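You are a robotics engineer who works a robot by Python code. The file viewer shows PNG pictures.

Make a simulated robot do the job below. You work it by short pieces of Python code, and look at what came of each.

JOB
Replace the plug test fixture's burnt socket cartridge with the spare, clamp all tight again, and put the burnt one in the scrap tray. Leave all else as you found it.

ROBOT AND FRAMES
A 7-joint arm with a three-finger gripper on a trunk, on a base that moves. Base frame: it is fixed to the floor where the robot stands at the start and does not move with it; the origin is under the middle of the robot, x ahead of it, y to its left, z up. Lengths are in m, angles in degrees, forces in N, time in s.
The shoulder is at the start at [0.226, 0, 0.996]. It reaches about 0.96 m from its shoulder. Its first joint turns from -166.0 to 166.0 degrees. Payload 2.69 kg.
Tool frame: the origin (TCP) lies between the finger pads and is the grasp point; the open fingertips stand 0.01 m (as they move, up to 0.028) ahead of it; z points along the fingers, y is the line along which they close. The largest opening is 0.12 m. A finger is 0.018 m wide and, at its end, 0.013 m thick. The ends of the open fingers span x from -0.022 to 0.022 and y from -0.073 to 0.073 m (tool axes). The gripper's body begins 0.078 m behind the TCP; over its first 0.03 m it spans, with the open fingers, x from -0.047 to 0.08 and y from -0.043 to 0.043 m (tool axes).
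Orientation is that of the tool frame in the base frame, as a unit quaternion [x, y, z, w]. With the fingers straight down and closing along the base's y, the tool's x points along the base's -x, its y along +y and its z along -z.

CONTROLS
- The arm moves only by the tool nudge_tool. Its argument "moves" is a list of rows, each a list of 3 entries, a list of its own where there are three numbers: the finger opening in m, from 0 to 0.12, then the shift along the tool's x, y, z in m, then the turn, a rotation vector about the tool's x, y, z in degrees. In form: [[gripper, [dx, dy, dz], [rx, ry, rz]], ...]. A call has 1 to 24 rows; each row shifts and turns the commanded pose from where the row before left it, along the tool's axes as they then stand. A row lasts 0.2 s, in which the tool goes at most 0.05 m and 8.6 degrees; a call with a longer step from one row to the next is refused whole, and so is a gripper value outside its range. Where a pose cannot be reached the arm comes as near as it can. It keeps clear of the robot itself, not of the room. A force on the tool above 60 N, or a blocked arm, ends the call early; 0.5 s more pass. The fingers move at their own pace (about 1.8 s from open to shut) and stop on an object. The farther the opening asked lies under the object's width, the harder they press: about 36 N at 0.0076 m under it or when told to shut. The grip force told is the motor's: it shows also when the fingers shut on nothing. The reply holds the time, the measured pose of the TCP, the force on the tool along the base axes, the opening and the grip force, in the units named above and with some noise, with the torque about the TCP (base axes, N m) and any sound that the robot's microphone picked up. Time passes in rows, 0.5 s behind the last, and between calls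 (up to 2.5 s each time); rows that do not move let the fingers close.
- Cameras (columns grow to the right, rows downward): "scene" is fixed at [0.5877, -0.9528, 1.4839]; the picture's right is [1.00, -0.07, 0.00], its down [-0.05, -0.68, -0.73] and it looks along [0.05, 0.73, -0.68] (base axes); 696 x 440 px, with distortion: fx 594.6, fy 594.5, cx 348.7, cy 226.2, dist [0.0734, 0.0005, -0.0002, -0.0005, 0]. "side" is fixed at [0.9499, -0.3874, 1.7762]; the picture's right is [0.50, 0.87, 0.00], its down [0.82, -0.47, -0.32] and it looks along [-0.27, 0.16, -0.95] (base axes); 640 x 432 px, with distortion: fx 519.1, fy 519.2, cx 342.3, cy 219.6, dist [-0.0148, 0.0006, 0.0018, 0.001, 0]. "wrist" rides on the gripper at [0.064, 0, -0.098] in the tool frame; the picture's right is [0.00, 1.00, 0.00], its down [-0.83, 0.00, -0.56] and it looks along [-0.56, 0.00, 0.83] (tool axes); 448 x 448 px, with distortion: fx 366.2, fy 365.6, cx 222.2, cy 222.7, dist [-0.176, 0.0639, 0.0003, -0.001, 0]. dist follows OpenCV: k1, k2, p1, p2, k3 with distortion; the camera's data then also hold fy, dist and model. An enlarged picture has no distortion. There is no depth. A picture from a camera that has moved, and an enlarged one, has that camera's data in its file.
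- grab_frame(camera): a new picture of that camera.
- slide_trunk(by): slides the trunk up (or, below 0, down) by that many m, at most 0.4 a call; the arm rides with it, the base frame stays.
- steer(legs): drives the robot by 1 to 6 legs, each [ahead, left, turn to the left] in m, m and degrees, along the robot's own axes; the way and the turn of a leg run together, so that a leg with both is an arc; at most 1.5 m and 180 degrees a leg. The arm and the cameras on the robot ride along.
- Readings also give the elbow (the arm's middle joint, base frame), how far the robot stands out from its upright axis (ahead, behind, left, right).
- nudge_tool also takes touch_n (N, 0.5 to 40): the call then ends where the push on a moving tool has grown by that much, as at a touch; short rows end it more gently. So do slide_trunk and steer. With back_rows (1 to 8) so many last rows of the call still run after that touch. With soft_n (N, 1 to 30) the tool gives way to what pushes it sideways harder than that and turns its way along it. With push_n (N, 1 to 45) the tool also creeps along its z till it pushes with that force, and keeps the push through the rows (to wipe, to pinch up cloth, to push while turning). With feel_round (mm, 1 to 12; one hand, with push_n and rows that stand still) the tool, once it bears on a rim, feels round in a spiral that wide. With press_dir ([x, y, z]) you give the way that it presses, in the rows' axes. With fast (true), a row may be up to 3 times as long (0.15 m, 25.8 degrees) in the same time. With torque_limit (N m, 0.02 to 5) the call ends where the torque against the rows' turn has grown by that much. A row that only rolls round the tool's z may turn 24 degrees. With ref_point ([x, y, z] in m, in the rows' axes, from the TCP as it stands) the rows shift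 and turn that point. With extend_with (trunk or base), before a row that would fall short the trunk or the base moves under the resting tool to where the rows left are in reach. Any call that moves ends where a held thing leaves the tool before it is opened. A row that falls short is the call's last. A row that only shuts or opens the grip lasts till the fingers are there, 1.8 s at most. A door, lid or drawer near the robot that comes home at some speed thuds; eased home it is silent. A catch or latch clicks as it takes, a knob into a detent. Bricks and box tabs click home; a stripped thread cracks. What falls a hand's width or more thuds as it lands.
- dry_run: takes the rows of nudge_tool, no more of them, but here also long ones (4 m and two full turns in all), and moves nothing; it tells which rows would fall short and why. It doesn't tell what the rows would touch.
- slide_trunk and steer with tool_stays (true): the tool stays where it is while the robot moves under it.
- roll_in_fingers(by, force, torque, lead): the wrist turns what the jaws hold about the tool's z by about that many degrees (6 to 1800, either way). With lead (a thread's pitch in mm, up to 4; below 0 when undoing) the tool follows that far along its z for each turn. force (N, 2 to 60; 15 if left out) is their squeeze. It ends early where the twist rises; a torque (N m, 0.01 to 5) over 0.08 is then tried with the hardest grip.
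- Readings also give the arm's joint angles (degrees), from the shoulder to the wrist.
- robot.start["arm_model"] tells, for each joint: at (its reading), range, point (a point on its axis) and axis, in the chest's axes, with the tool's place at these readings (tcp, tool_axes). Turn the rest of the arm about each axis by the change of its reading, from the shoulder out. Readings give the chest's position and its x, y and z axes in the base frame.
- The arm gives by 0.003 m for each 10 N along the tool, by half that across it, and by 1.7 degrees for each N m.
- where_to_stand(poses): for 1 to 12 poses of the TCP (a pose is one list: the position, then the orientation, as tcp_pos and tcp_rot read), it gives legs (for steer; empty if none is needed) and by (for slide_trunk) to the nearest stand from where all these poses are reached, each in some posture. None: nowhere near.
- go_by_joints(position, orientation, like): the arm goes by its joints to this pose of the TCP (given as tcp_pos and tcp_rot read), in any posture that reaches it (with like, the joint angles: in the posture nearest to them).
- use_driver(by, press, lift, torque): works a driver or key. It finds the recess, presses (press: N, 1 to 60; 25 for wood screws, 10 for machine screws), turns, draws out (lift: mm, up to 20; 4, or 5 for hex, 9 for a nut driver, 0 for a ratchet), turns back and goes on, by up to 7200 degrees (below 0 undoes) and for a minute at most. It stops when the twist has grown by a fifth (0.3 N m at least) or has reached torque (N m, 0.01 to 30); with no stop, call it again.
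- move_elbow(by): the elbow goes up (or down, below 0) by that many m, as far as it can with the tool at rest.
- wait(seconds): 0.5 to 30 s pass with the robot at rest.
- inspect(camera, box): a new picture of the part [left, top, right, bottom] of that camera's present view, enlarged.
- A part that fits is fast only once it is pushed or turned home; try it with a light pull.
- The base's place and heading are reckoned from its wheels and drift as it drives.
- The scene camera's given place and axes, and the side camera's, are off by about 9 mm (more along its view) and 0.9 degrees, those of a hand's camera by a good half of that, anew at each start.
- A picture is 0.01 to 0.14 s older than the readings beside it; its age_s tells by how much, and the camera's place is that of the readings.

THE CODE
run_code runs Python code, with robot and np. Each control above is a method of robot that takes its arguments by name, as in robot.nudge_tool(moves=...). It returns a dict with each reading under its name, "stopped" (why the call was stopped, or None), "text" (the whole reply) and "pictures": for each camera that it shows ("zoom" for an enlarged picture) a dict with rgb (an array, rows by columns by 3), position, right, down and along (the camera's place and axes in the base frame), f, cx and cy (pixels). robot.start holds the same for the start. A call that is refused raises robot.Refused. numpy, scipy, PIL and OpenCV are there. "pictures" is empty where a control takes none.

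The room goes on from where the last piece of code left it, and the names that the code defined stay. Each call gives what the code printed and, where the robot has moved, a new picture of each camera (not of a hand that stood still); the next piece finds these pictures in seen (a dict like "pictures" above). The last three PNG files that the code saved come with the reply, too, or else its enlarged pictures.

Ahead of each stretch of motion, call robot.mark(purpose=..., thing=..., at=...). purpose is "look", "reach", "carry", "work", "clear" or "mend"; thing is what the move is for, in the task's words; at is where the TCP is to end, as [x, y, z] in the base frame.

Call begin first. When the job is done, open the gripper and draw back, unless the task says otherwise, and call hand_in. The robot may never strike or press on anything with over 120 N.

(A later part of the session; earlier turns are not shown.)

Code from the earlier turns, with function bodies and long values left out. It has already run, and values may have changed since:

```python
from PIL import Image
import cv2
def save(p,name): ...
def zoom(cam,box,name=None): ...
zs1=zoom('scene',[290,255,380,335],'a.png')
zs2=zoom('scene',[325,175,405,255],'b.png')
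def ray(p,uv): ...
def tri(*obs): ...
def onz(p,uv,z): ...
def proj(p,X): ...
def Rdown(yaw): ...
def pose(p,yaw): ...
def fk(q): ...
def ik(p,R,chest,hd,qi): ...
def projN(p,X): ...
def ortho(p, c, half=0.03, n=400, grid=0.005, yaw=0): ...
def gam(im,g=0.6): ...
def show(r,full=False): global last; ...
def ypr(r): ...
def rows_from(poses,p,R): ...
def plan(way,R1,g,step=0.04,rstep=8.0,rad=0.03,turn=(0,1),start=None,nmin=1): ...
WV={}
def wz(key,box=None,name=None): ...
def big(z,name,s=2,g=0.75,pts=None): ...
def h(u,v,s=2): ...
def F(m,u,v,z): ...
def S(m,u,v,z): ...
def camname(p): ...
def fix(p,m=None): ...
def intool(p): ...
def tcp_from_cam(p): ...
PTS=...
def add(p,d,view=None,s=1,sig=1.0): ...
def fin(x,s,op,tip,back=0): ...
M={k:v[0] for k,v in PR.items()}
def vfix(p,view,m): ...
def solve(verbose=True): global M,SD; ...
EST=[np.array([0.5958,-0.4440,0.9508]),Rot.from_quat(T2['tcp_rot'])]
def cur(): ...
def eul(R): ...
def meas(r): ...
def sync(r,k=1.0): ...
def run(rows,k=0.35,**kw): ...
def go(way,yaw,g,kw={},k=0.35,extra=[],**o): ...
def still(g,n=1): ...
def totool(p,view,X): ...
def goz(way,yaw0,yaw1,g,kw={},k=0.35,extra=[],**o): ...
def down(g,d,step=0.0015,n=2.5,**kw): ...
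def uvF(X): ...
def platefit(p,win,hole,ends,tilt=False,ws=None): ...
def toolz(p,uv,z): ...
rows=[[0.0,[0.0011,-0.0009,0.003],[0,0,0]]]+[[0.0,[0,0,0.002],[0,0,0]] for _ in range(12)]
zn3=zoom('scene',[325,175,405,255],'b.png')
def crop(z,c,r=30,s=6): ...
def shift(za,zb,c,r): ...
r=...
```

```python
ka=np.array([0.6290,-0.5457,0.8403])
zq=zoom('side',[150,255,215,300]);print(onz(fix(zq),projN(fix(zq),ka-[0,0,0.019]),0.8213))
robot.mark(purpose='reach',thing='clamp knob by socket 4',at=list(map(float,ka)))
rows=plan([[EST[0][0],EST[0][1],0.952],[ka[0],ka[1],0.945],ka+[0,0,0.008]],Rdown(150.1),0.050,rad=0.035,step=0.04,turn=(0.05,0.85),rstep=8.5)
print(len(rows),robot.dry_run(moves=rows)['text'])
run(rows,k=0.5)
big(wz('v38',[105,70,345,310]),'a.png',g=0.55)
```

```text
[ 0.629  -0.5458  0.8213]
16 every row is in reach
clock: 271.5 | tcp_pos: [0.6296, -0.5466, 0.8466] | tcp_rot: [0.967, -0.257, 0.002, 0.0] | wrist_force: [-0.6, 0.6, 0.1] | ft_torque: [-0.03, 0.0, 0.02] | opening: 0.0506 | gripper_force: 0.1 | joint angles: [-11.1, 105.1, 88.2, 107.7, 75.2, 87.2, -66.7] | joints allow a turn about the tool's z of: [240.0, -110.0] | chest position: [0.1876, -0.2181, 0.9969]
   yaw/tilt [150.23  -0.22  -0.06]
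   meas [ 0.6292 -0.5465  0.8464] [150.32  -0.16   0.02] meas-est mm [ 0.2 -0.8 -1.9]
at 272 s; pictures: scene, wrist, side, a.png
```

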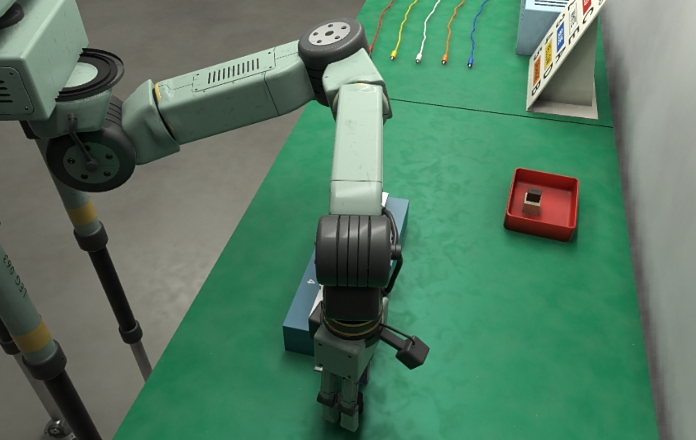

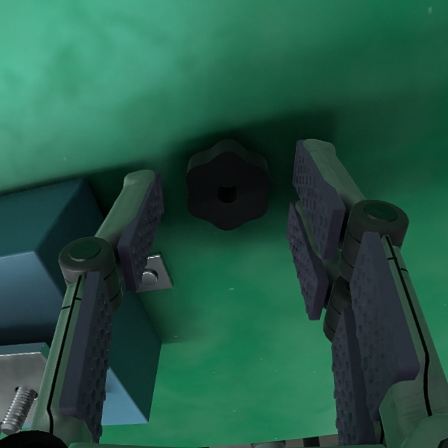

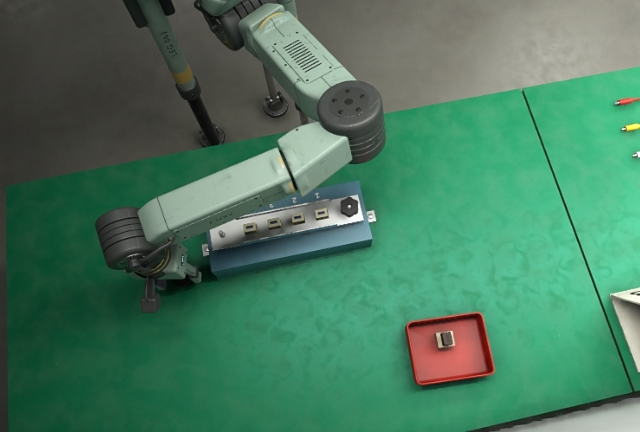

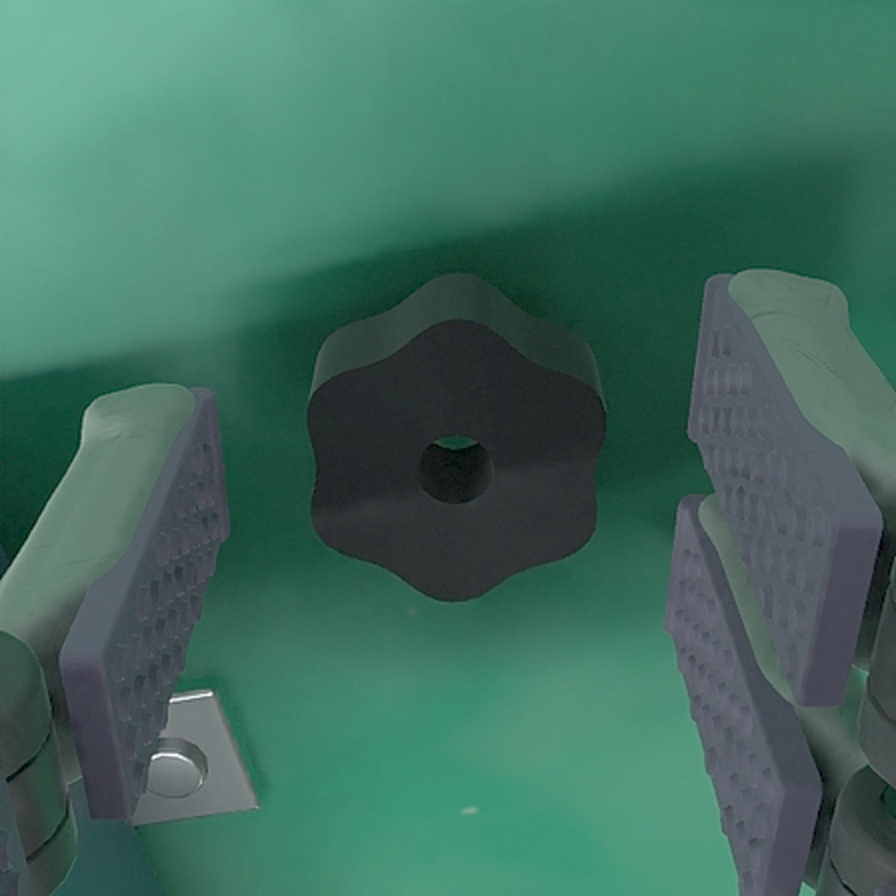

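```python
c=toolz(WV['v38'],(456,470),0.0262);print(c)
tg=EST[0]+EST[1].apply([c[0],c[1]-0.0003,c[2]-0.0197]);print(tg)
go([tg],EST[1],0.042,step=0.012,extra=still(0.0,1))
big(wz('v39',[105,70,345,310]),'c.png',g=0.55)
kA=np.array([0.6112,-0.4392,0.9095])
robot.mark(purpose='carry',thing='clamp knob by socket 4',at=[0.6112,-0.4392,0.9145])
rows=plan([[EST[0][0],EST[0][1],0.948],[kA[0],kA[1],0.948],[kA[0],kA[1],0.933]],Rdown(240),0.0,rad=0.035,step=0.028,rstep=8.5,turn=(0.03,1))
print(len(rows),robot.dry_run(moves=rows)['text'])
run(rows,k=0.5)
big(wz('v40',[60,0,400,340]),'a.png')
zo1=zoom('scene',[290,255,380,335],'b.png')
```

```text
[-0.0002  0.0003  0.0262]
[ 0.629  -0.546   0.8409]
3 rows
clock: 273.1 | tcp_pos: [0.63, -0.5464, 0.8419] | tcp_rot: [0.967, -0.257, 0.002, 0.0] | wrist_force: [0.0, 0.0, -0.2] | ft_torque: [-0.02, -0.01, 0.02] | opening: 0.0341 | gripper_force: 35.2 | joint angles: [-11.1, 104.7, 88.7, 107.9, 75.7, 86.7, -66.8] | joints allow a turn about the tool's z of: [240.0, -110.0] | chest position: [0.1876, -0.2181, 0.9969]
   yaw/tilt [150.23  -0.22  -0.06]
   meas [ 0.6289 -0.5459  0.8414] [150.28  -0.18   0.01] meas-est mm [-0.   0.1  0.5]
13 every row is in reach
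clock: 276.0 | tcp_pos: [0.6118, -0.4385, 0.934] | tcp_rot: [0.866, 0.5, -0.001, 0.0] | wrist_force: [0.1, 0.0, 0.2] | ft_torque: [0.01, 0.03, -0.02] | opening: 0.0341 | gripper_force: 35.5 | joint angles: [-30.1, 110.7, 73.9, 118.5, 64.1, 93.4, -151.9] | joints allow a turn about the tool's z of: [330.0, -20.0] | chest position: [0.1877, -0.2182, 0.9964]
   yaw/tilt [-120.      0.1    -0.06]
   meas [ 0.6114 -0.4392  0.9336] [-120.      0.11   -0.03] meas-est mm [ 0.2 -0.   0.6]
at 276 s; pictures: scene, wrist, side, c.png, a.png, b.png
```

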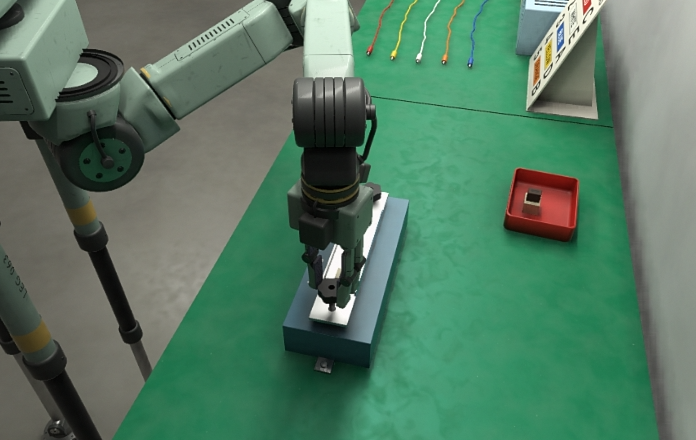

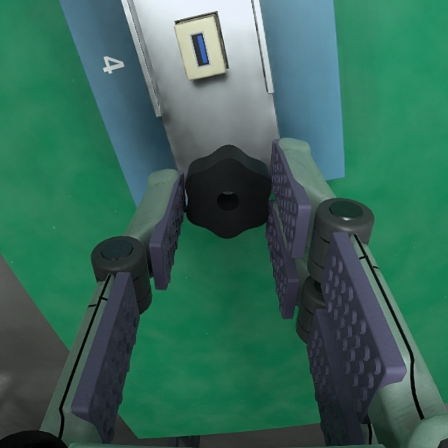

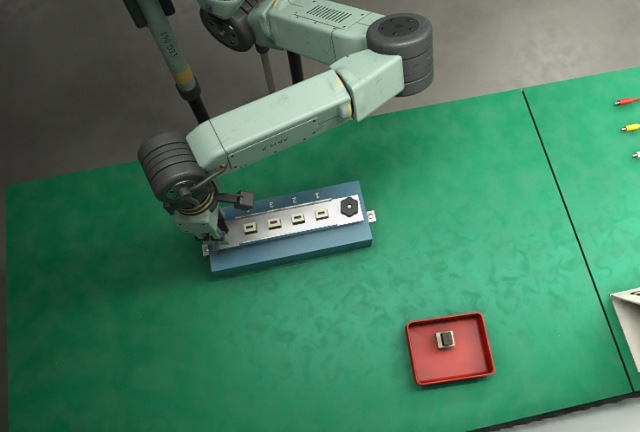

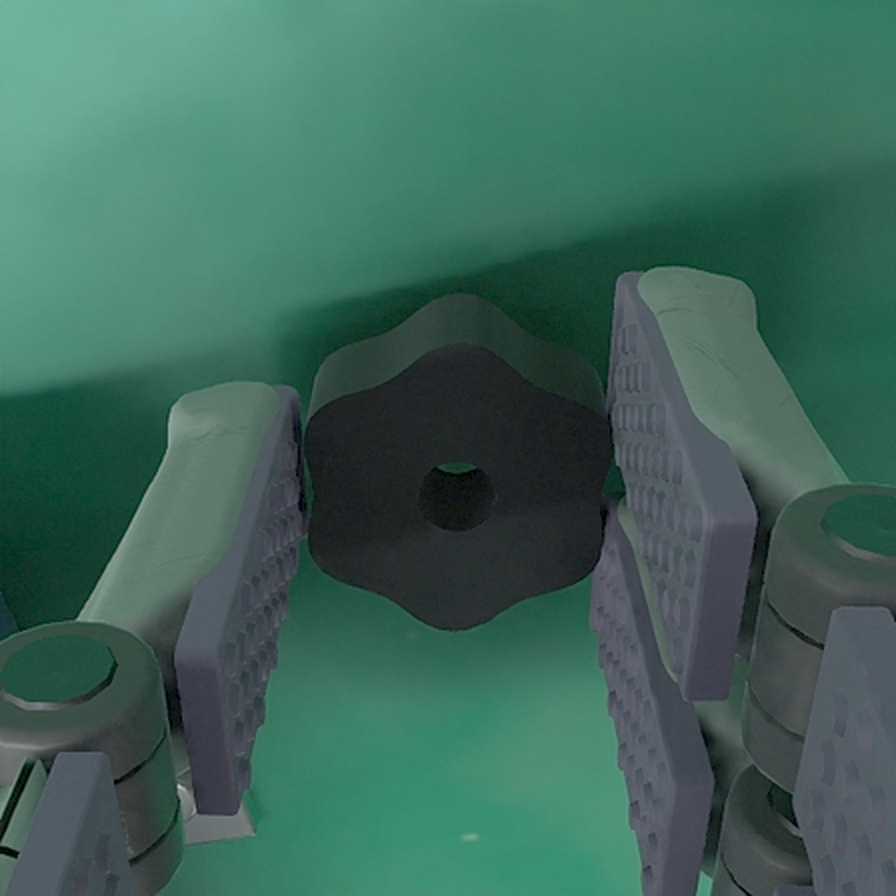

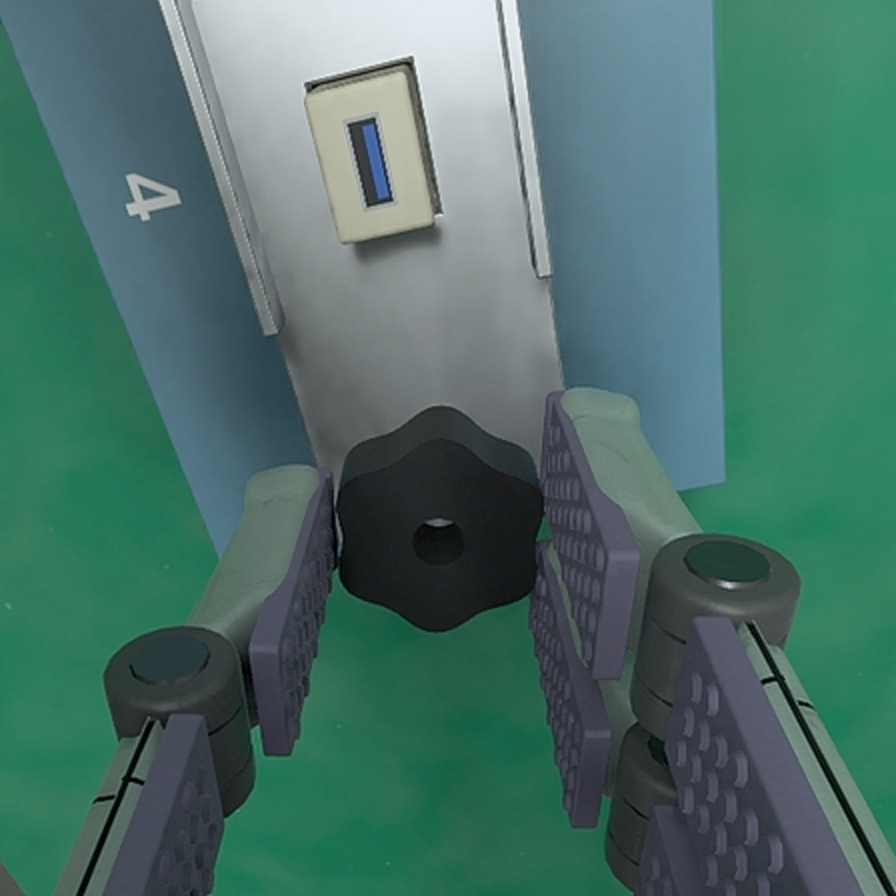

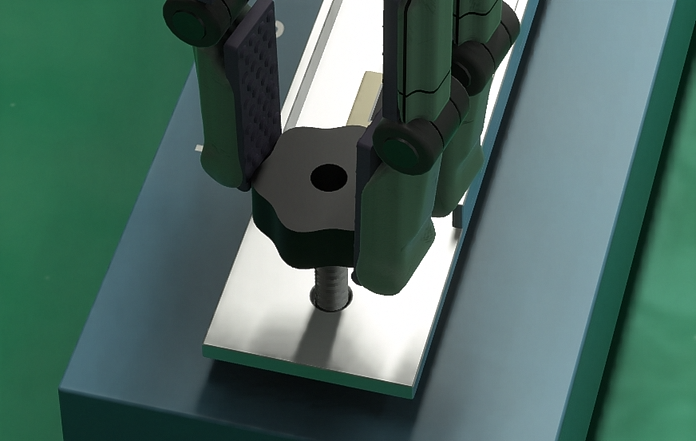

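```python
add(WV['v40'],dict(s4=(370.5,163),bAf=(725,482),rAn=(269,335),rAf=(543.5,276.5)),'w40',2,0.6)
solve(False)
st_=totool(WV['v40'],'w40',PTS['dA'](M));kn=toolz(WV['v39'],(457.5,497.5),0.0205);print(st_,kn)
print(uvF(onz(fix(zo1),(329,177),M['zs']+st_[2]-0.0205)))
d=st_-kn;assert np.hypot(*d[:2])<0.002
rows=[[0.0,[float(d[0]),float(d[1]),0.003],[0,0,0]]]+[[0.0,[0,0,0.002],[0,0,0]] for _ in range(11)]
run(rows,touch_n=4)
big(wz('v41',[60,0,400,340]),'a.png')
zo2=zoom('scene',[290,255,380,335],'b.png')
```

```text
rms 0.49729992703761583
  big side tAf None [-2.2646  0.1236]
[-0.0002  0.0001  0.0458] [-0.0003  0.0004  0.0205]
[-0.0003 -0.1176  0.9127]
clock: 278.6 | tcp_pos: [0.6125, -0.4395, 0.9171] | tcp_rot: [0.866, 0.499, -0.001, 0.0] | wrist_force: [-0.3, 0.9, -0.1] | ft_torque: [0.04, 0.01, 0.01] | opening: 0.0341 | gripper_force: 35.6 | joint angles: [-30.2, 109.8, 75.8, 119.7, 65.8, 91.8, -152.2] | joints allow a turn about the tool's z of: [330.0, -20.0] | chest position: [0.1876, -0.2181, 0.9963] | stopped in row 10: the force on the tool changed by as much as was asked; the commanded pose now lies on the row's line, as far along as the tool got
   yaw/tilt [-120.1     0.1    -0.06]
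   meas [ 0.6114 -0.4389  0.9173] [-120.12    0.16   -0.08] meas-est mm [0.3 0.1 9. ]
at 279 s; pictures: scene, wrist, side, a.png, b.png
```

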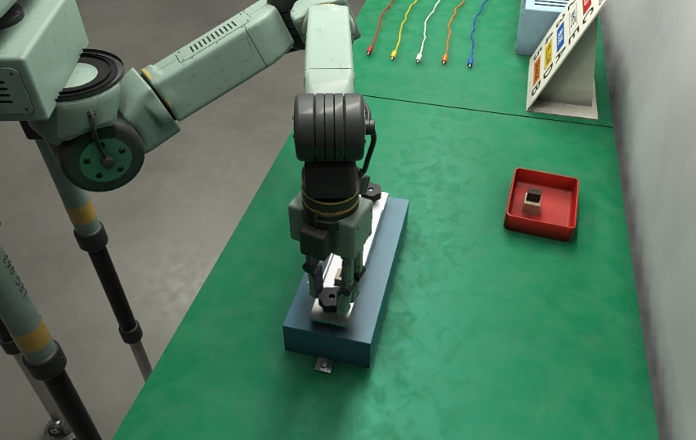

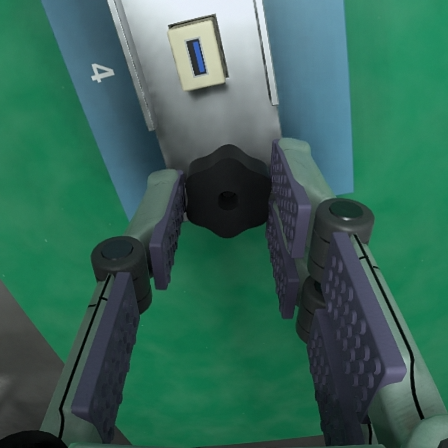

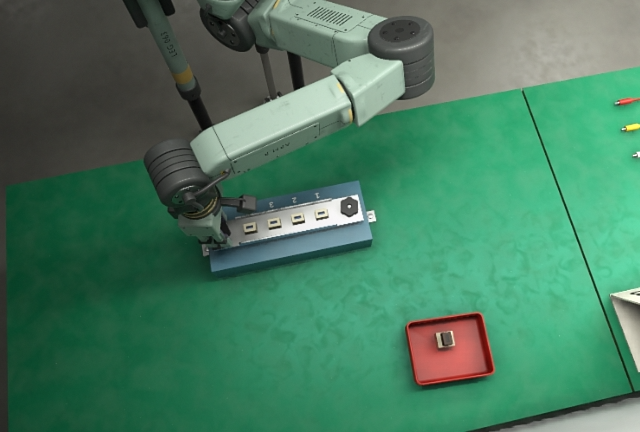

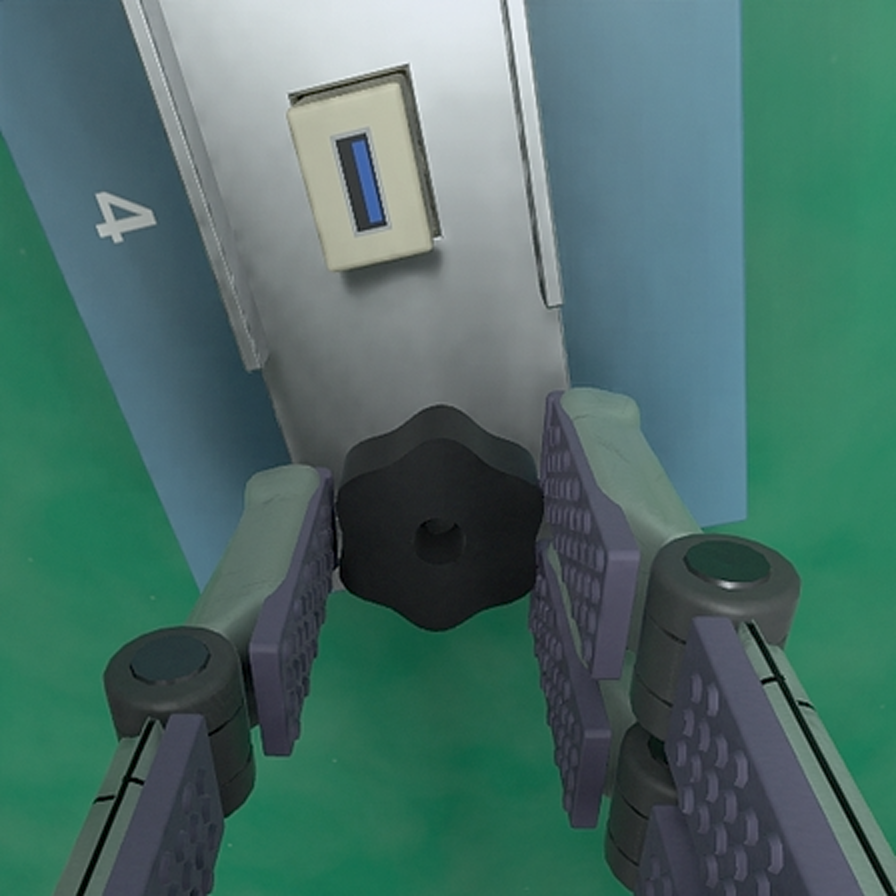

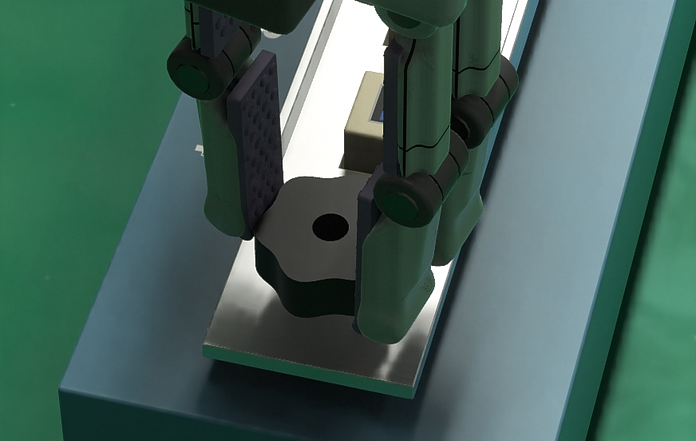

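```python
robot.mark(purpose='work',thing='clamp knob by socket 4',at=[0.6113,-0.439,0.9115])
r=robot.roll_in_fingers(by=1800,force=20,torque=1.0,lead=1.25)
show(r);sync(r,1.0)
big(wz('v42',[105,70,345,310]),'a.png')
zo3=zoom('scene',[290,255,380,335],'b.png')
for n,c,r_ in [('knob',(331,240),20),('s4',(385,105),20)]:
    try: print(n,shift(zs1,zo3,c,r_))
    except Exception as e: print(n,'hidden')
```

```text
clock: 336.9 | tcp_pos: [0.6114, -0.4404, 0.9111] | tcp_rot: [-0.159, 0.987, 0.004, -0.002] | wrist_force: [0.5, 0.0, -0.3] | mean force: [-0.22, -0.01, -0.04] | ft_torque: [0.04, -0.01, 0.02] | opening: 0.051 | gripper_force: 0.0 | joint angles: [-27.1, 101.2, 72.2, 119.7, 71.0, 99.8, 66.0] | chest position: [0.1876, -0.2181, 0.9964] | fingers rolled: 1470.0 | strokes: 10 | stopped: it turns too hard, or the strokes slip, at about 0.70 N m
   yaw/tilt [18.3   0.3   0.42]
   meas [ 0.6107 -0.4398  0.9108] [18.3   0.24  0.39] meas-est mm [-0.8 -1.  -6.4]
knob (array([0.08, 0.66], dtype=float32), 0.593)
s4 hidden
at 337 s; pictures: scene, wrist, side, a.png, b.png
```

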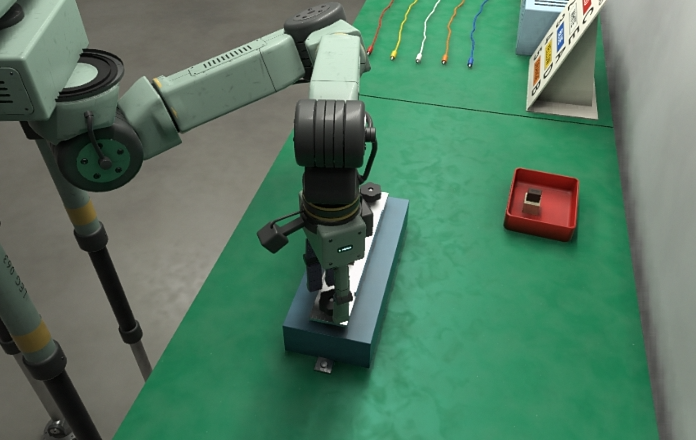

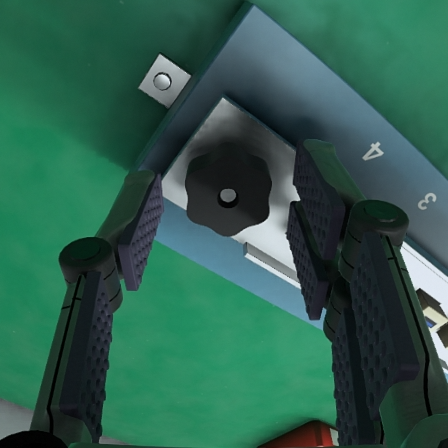

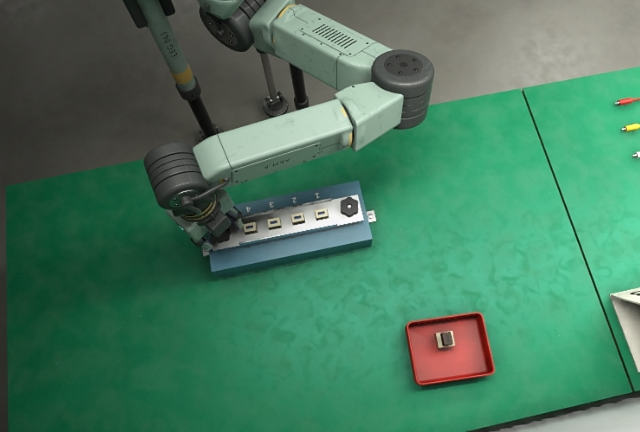

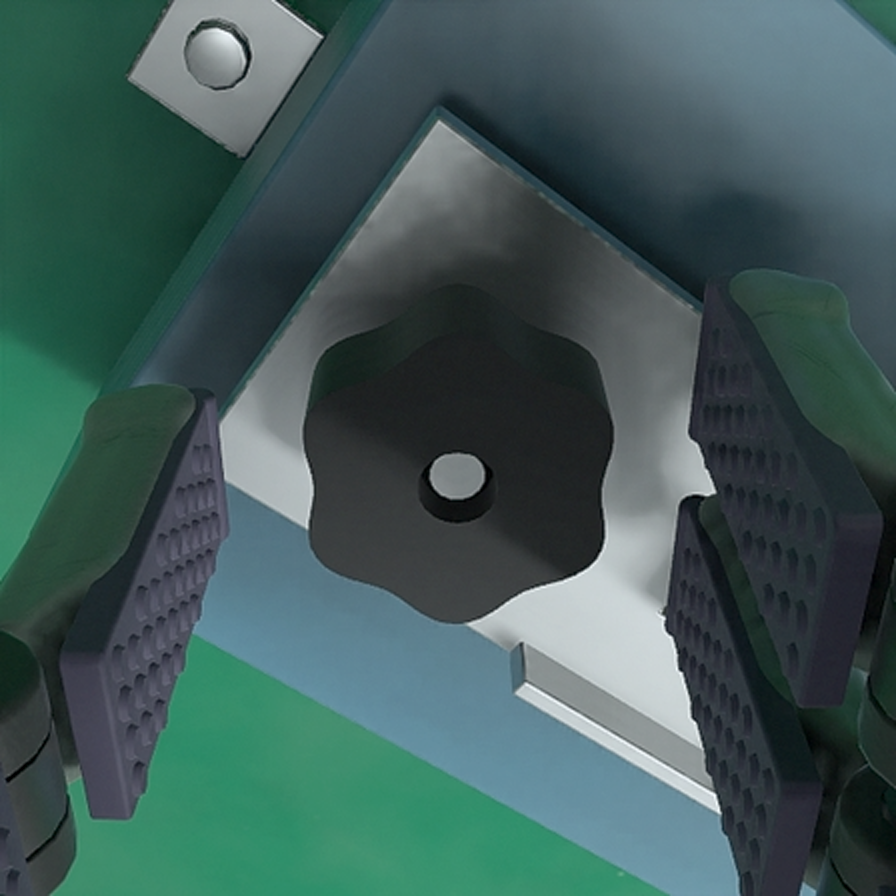

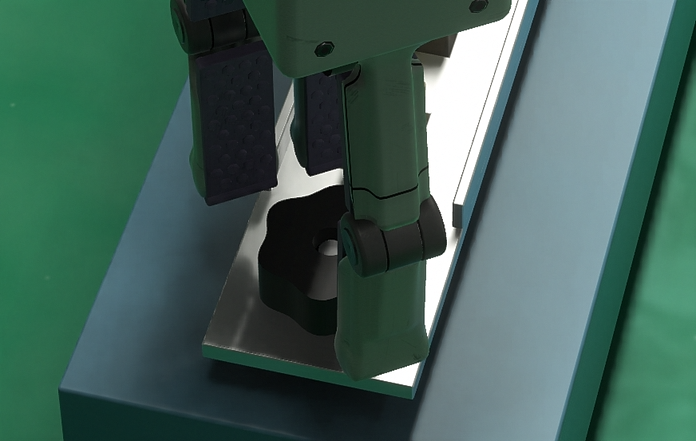

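```python
end=[0.53,-0.50,1.0]
robot.mark(purpose='clear',thing='plug test fixture',at=end)
rows=plan([[EST[0][0],EST[0][1],0.97],end],EST[1],0.09,rad=0.03,step=0.035)
for r_ in rows[:2]: r_[0]=0.051
print(len(rows),robot.dry_run(moves=rows)['text'])
run(rows)
f1=zoom('scene',[290,255,380,335],'a.png');f2=zoom('scene',[325,175,405,255])
f3=zoom('side',[190,160,390,295],'b.png');f4=zoom('side',[390,300,510,395],'c.png')
for n,za_,zb_,c,r_ in [('knobA',zs1,f1,(331,240),20),('s4',zs1,f1,(385,105),20),('plateA',zs1,f1,(206,348),14),('plateAf',zs1,f1,(413,389),14),('box',zs1,f1,(215,146),24),('knobB',zs2,f2,(379,77),18),('s1',zs2,f2,(339,209),20),('s2',zs2,f2,(302,313),20),('plateB',zs2,f2,(476,101),14)]:
    print(n,shift(za_,zb_,c,r_))
```

```text
7 every row is in reach
clock: 338.8 | tcp_pos: [0.5312, -0.5009, 0.9991] | tcp_rot: [-0.159, 0.987, 0.004, -0.001] | wrist_force: [0.7, -0.3, 0.6] | ft_torque: [0.0, -0.01, 0.0] | opening: 0.0898 | gripper_force: 0.0 | joint angles: [-16.9, 115.3, 66.0, 115.3, 56.4, 99.0, 55.3] | joints allow a turn about the tool's z of: [120.0, -230.0] | chest position: [0.188, -0.2178, 0.9962]
   yaw/tilt [18.3   0.19  0.43]
   meas [ 0.5305 -0.5003  0.9997] [18.37  0.11  0.38] meas-est mm [ 0.5 -0.3 -0.3]
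knobA (array([-0.02,  0.08], dtype=float32), 0.999)
s4 (array([-0.64, -0.38], dtype=float32), 0.999)
plateA (array([-0.71, -0.25], dtype=float32), 0.993)
plateAf (array([-0.7 , -0.36], dtype=float32), 0.999)
box (array([0.29, 0.12], dtype=float32), 0.947)
knobB (array([-0.03,  0.07], dtype=float32), 0.999)
s1 (array([1.09, 1.16], dtype=float32), 0.999)
s2 (array([-0.89, -0.35], dtype=float32), 0.999)
plateB (array([-0.41, -0.17], dtype=float32), 1.0)
at 339 s; pictures: scene, wrist, side, a.png, b.png, c.png
```

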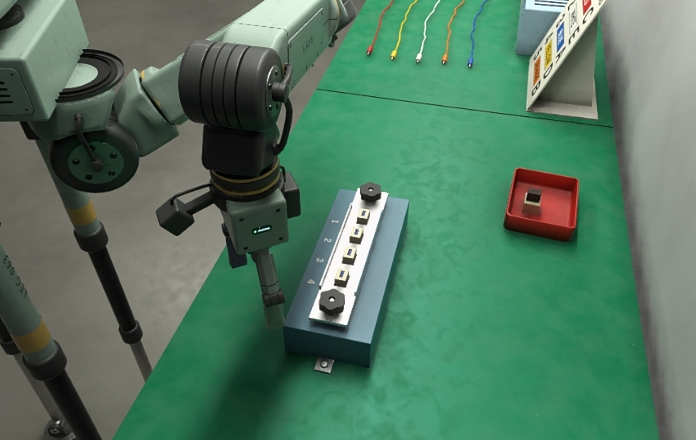

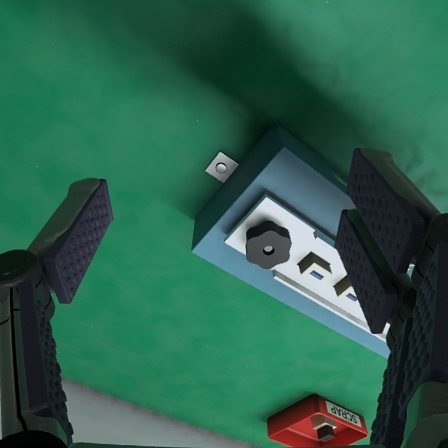

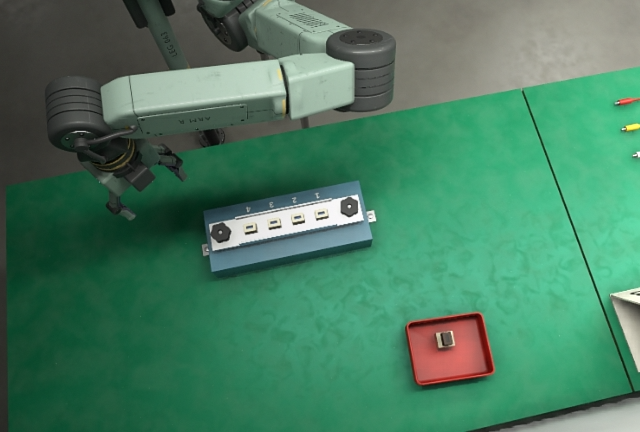

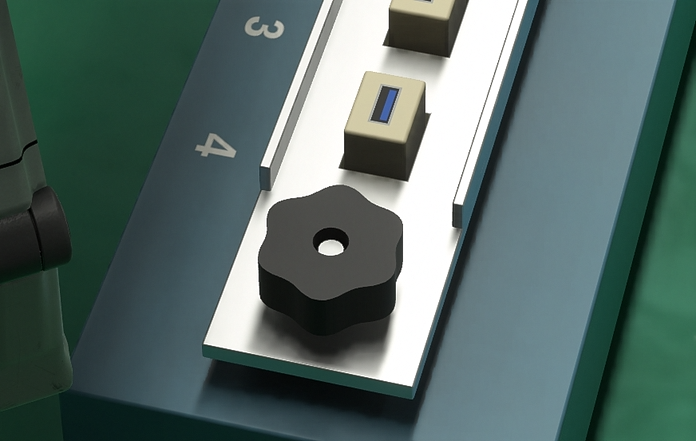

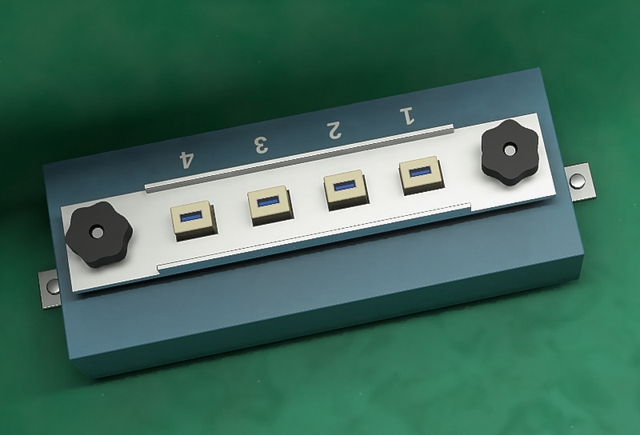

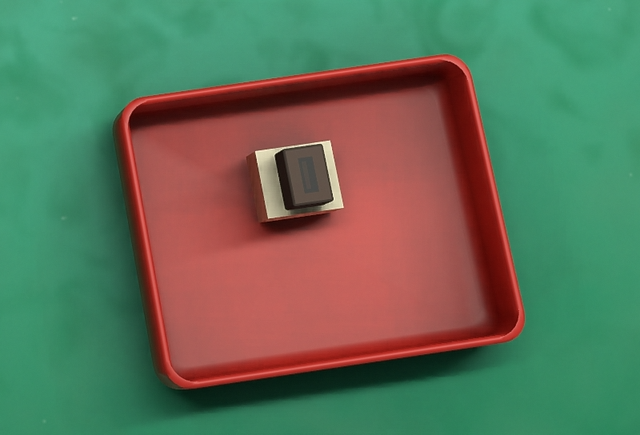

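Request:
hand_in()

```text
Handed in.
```

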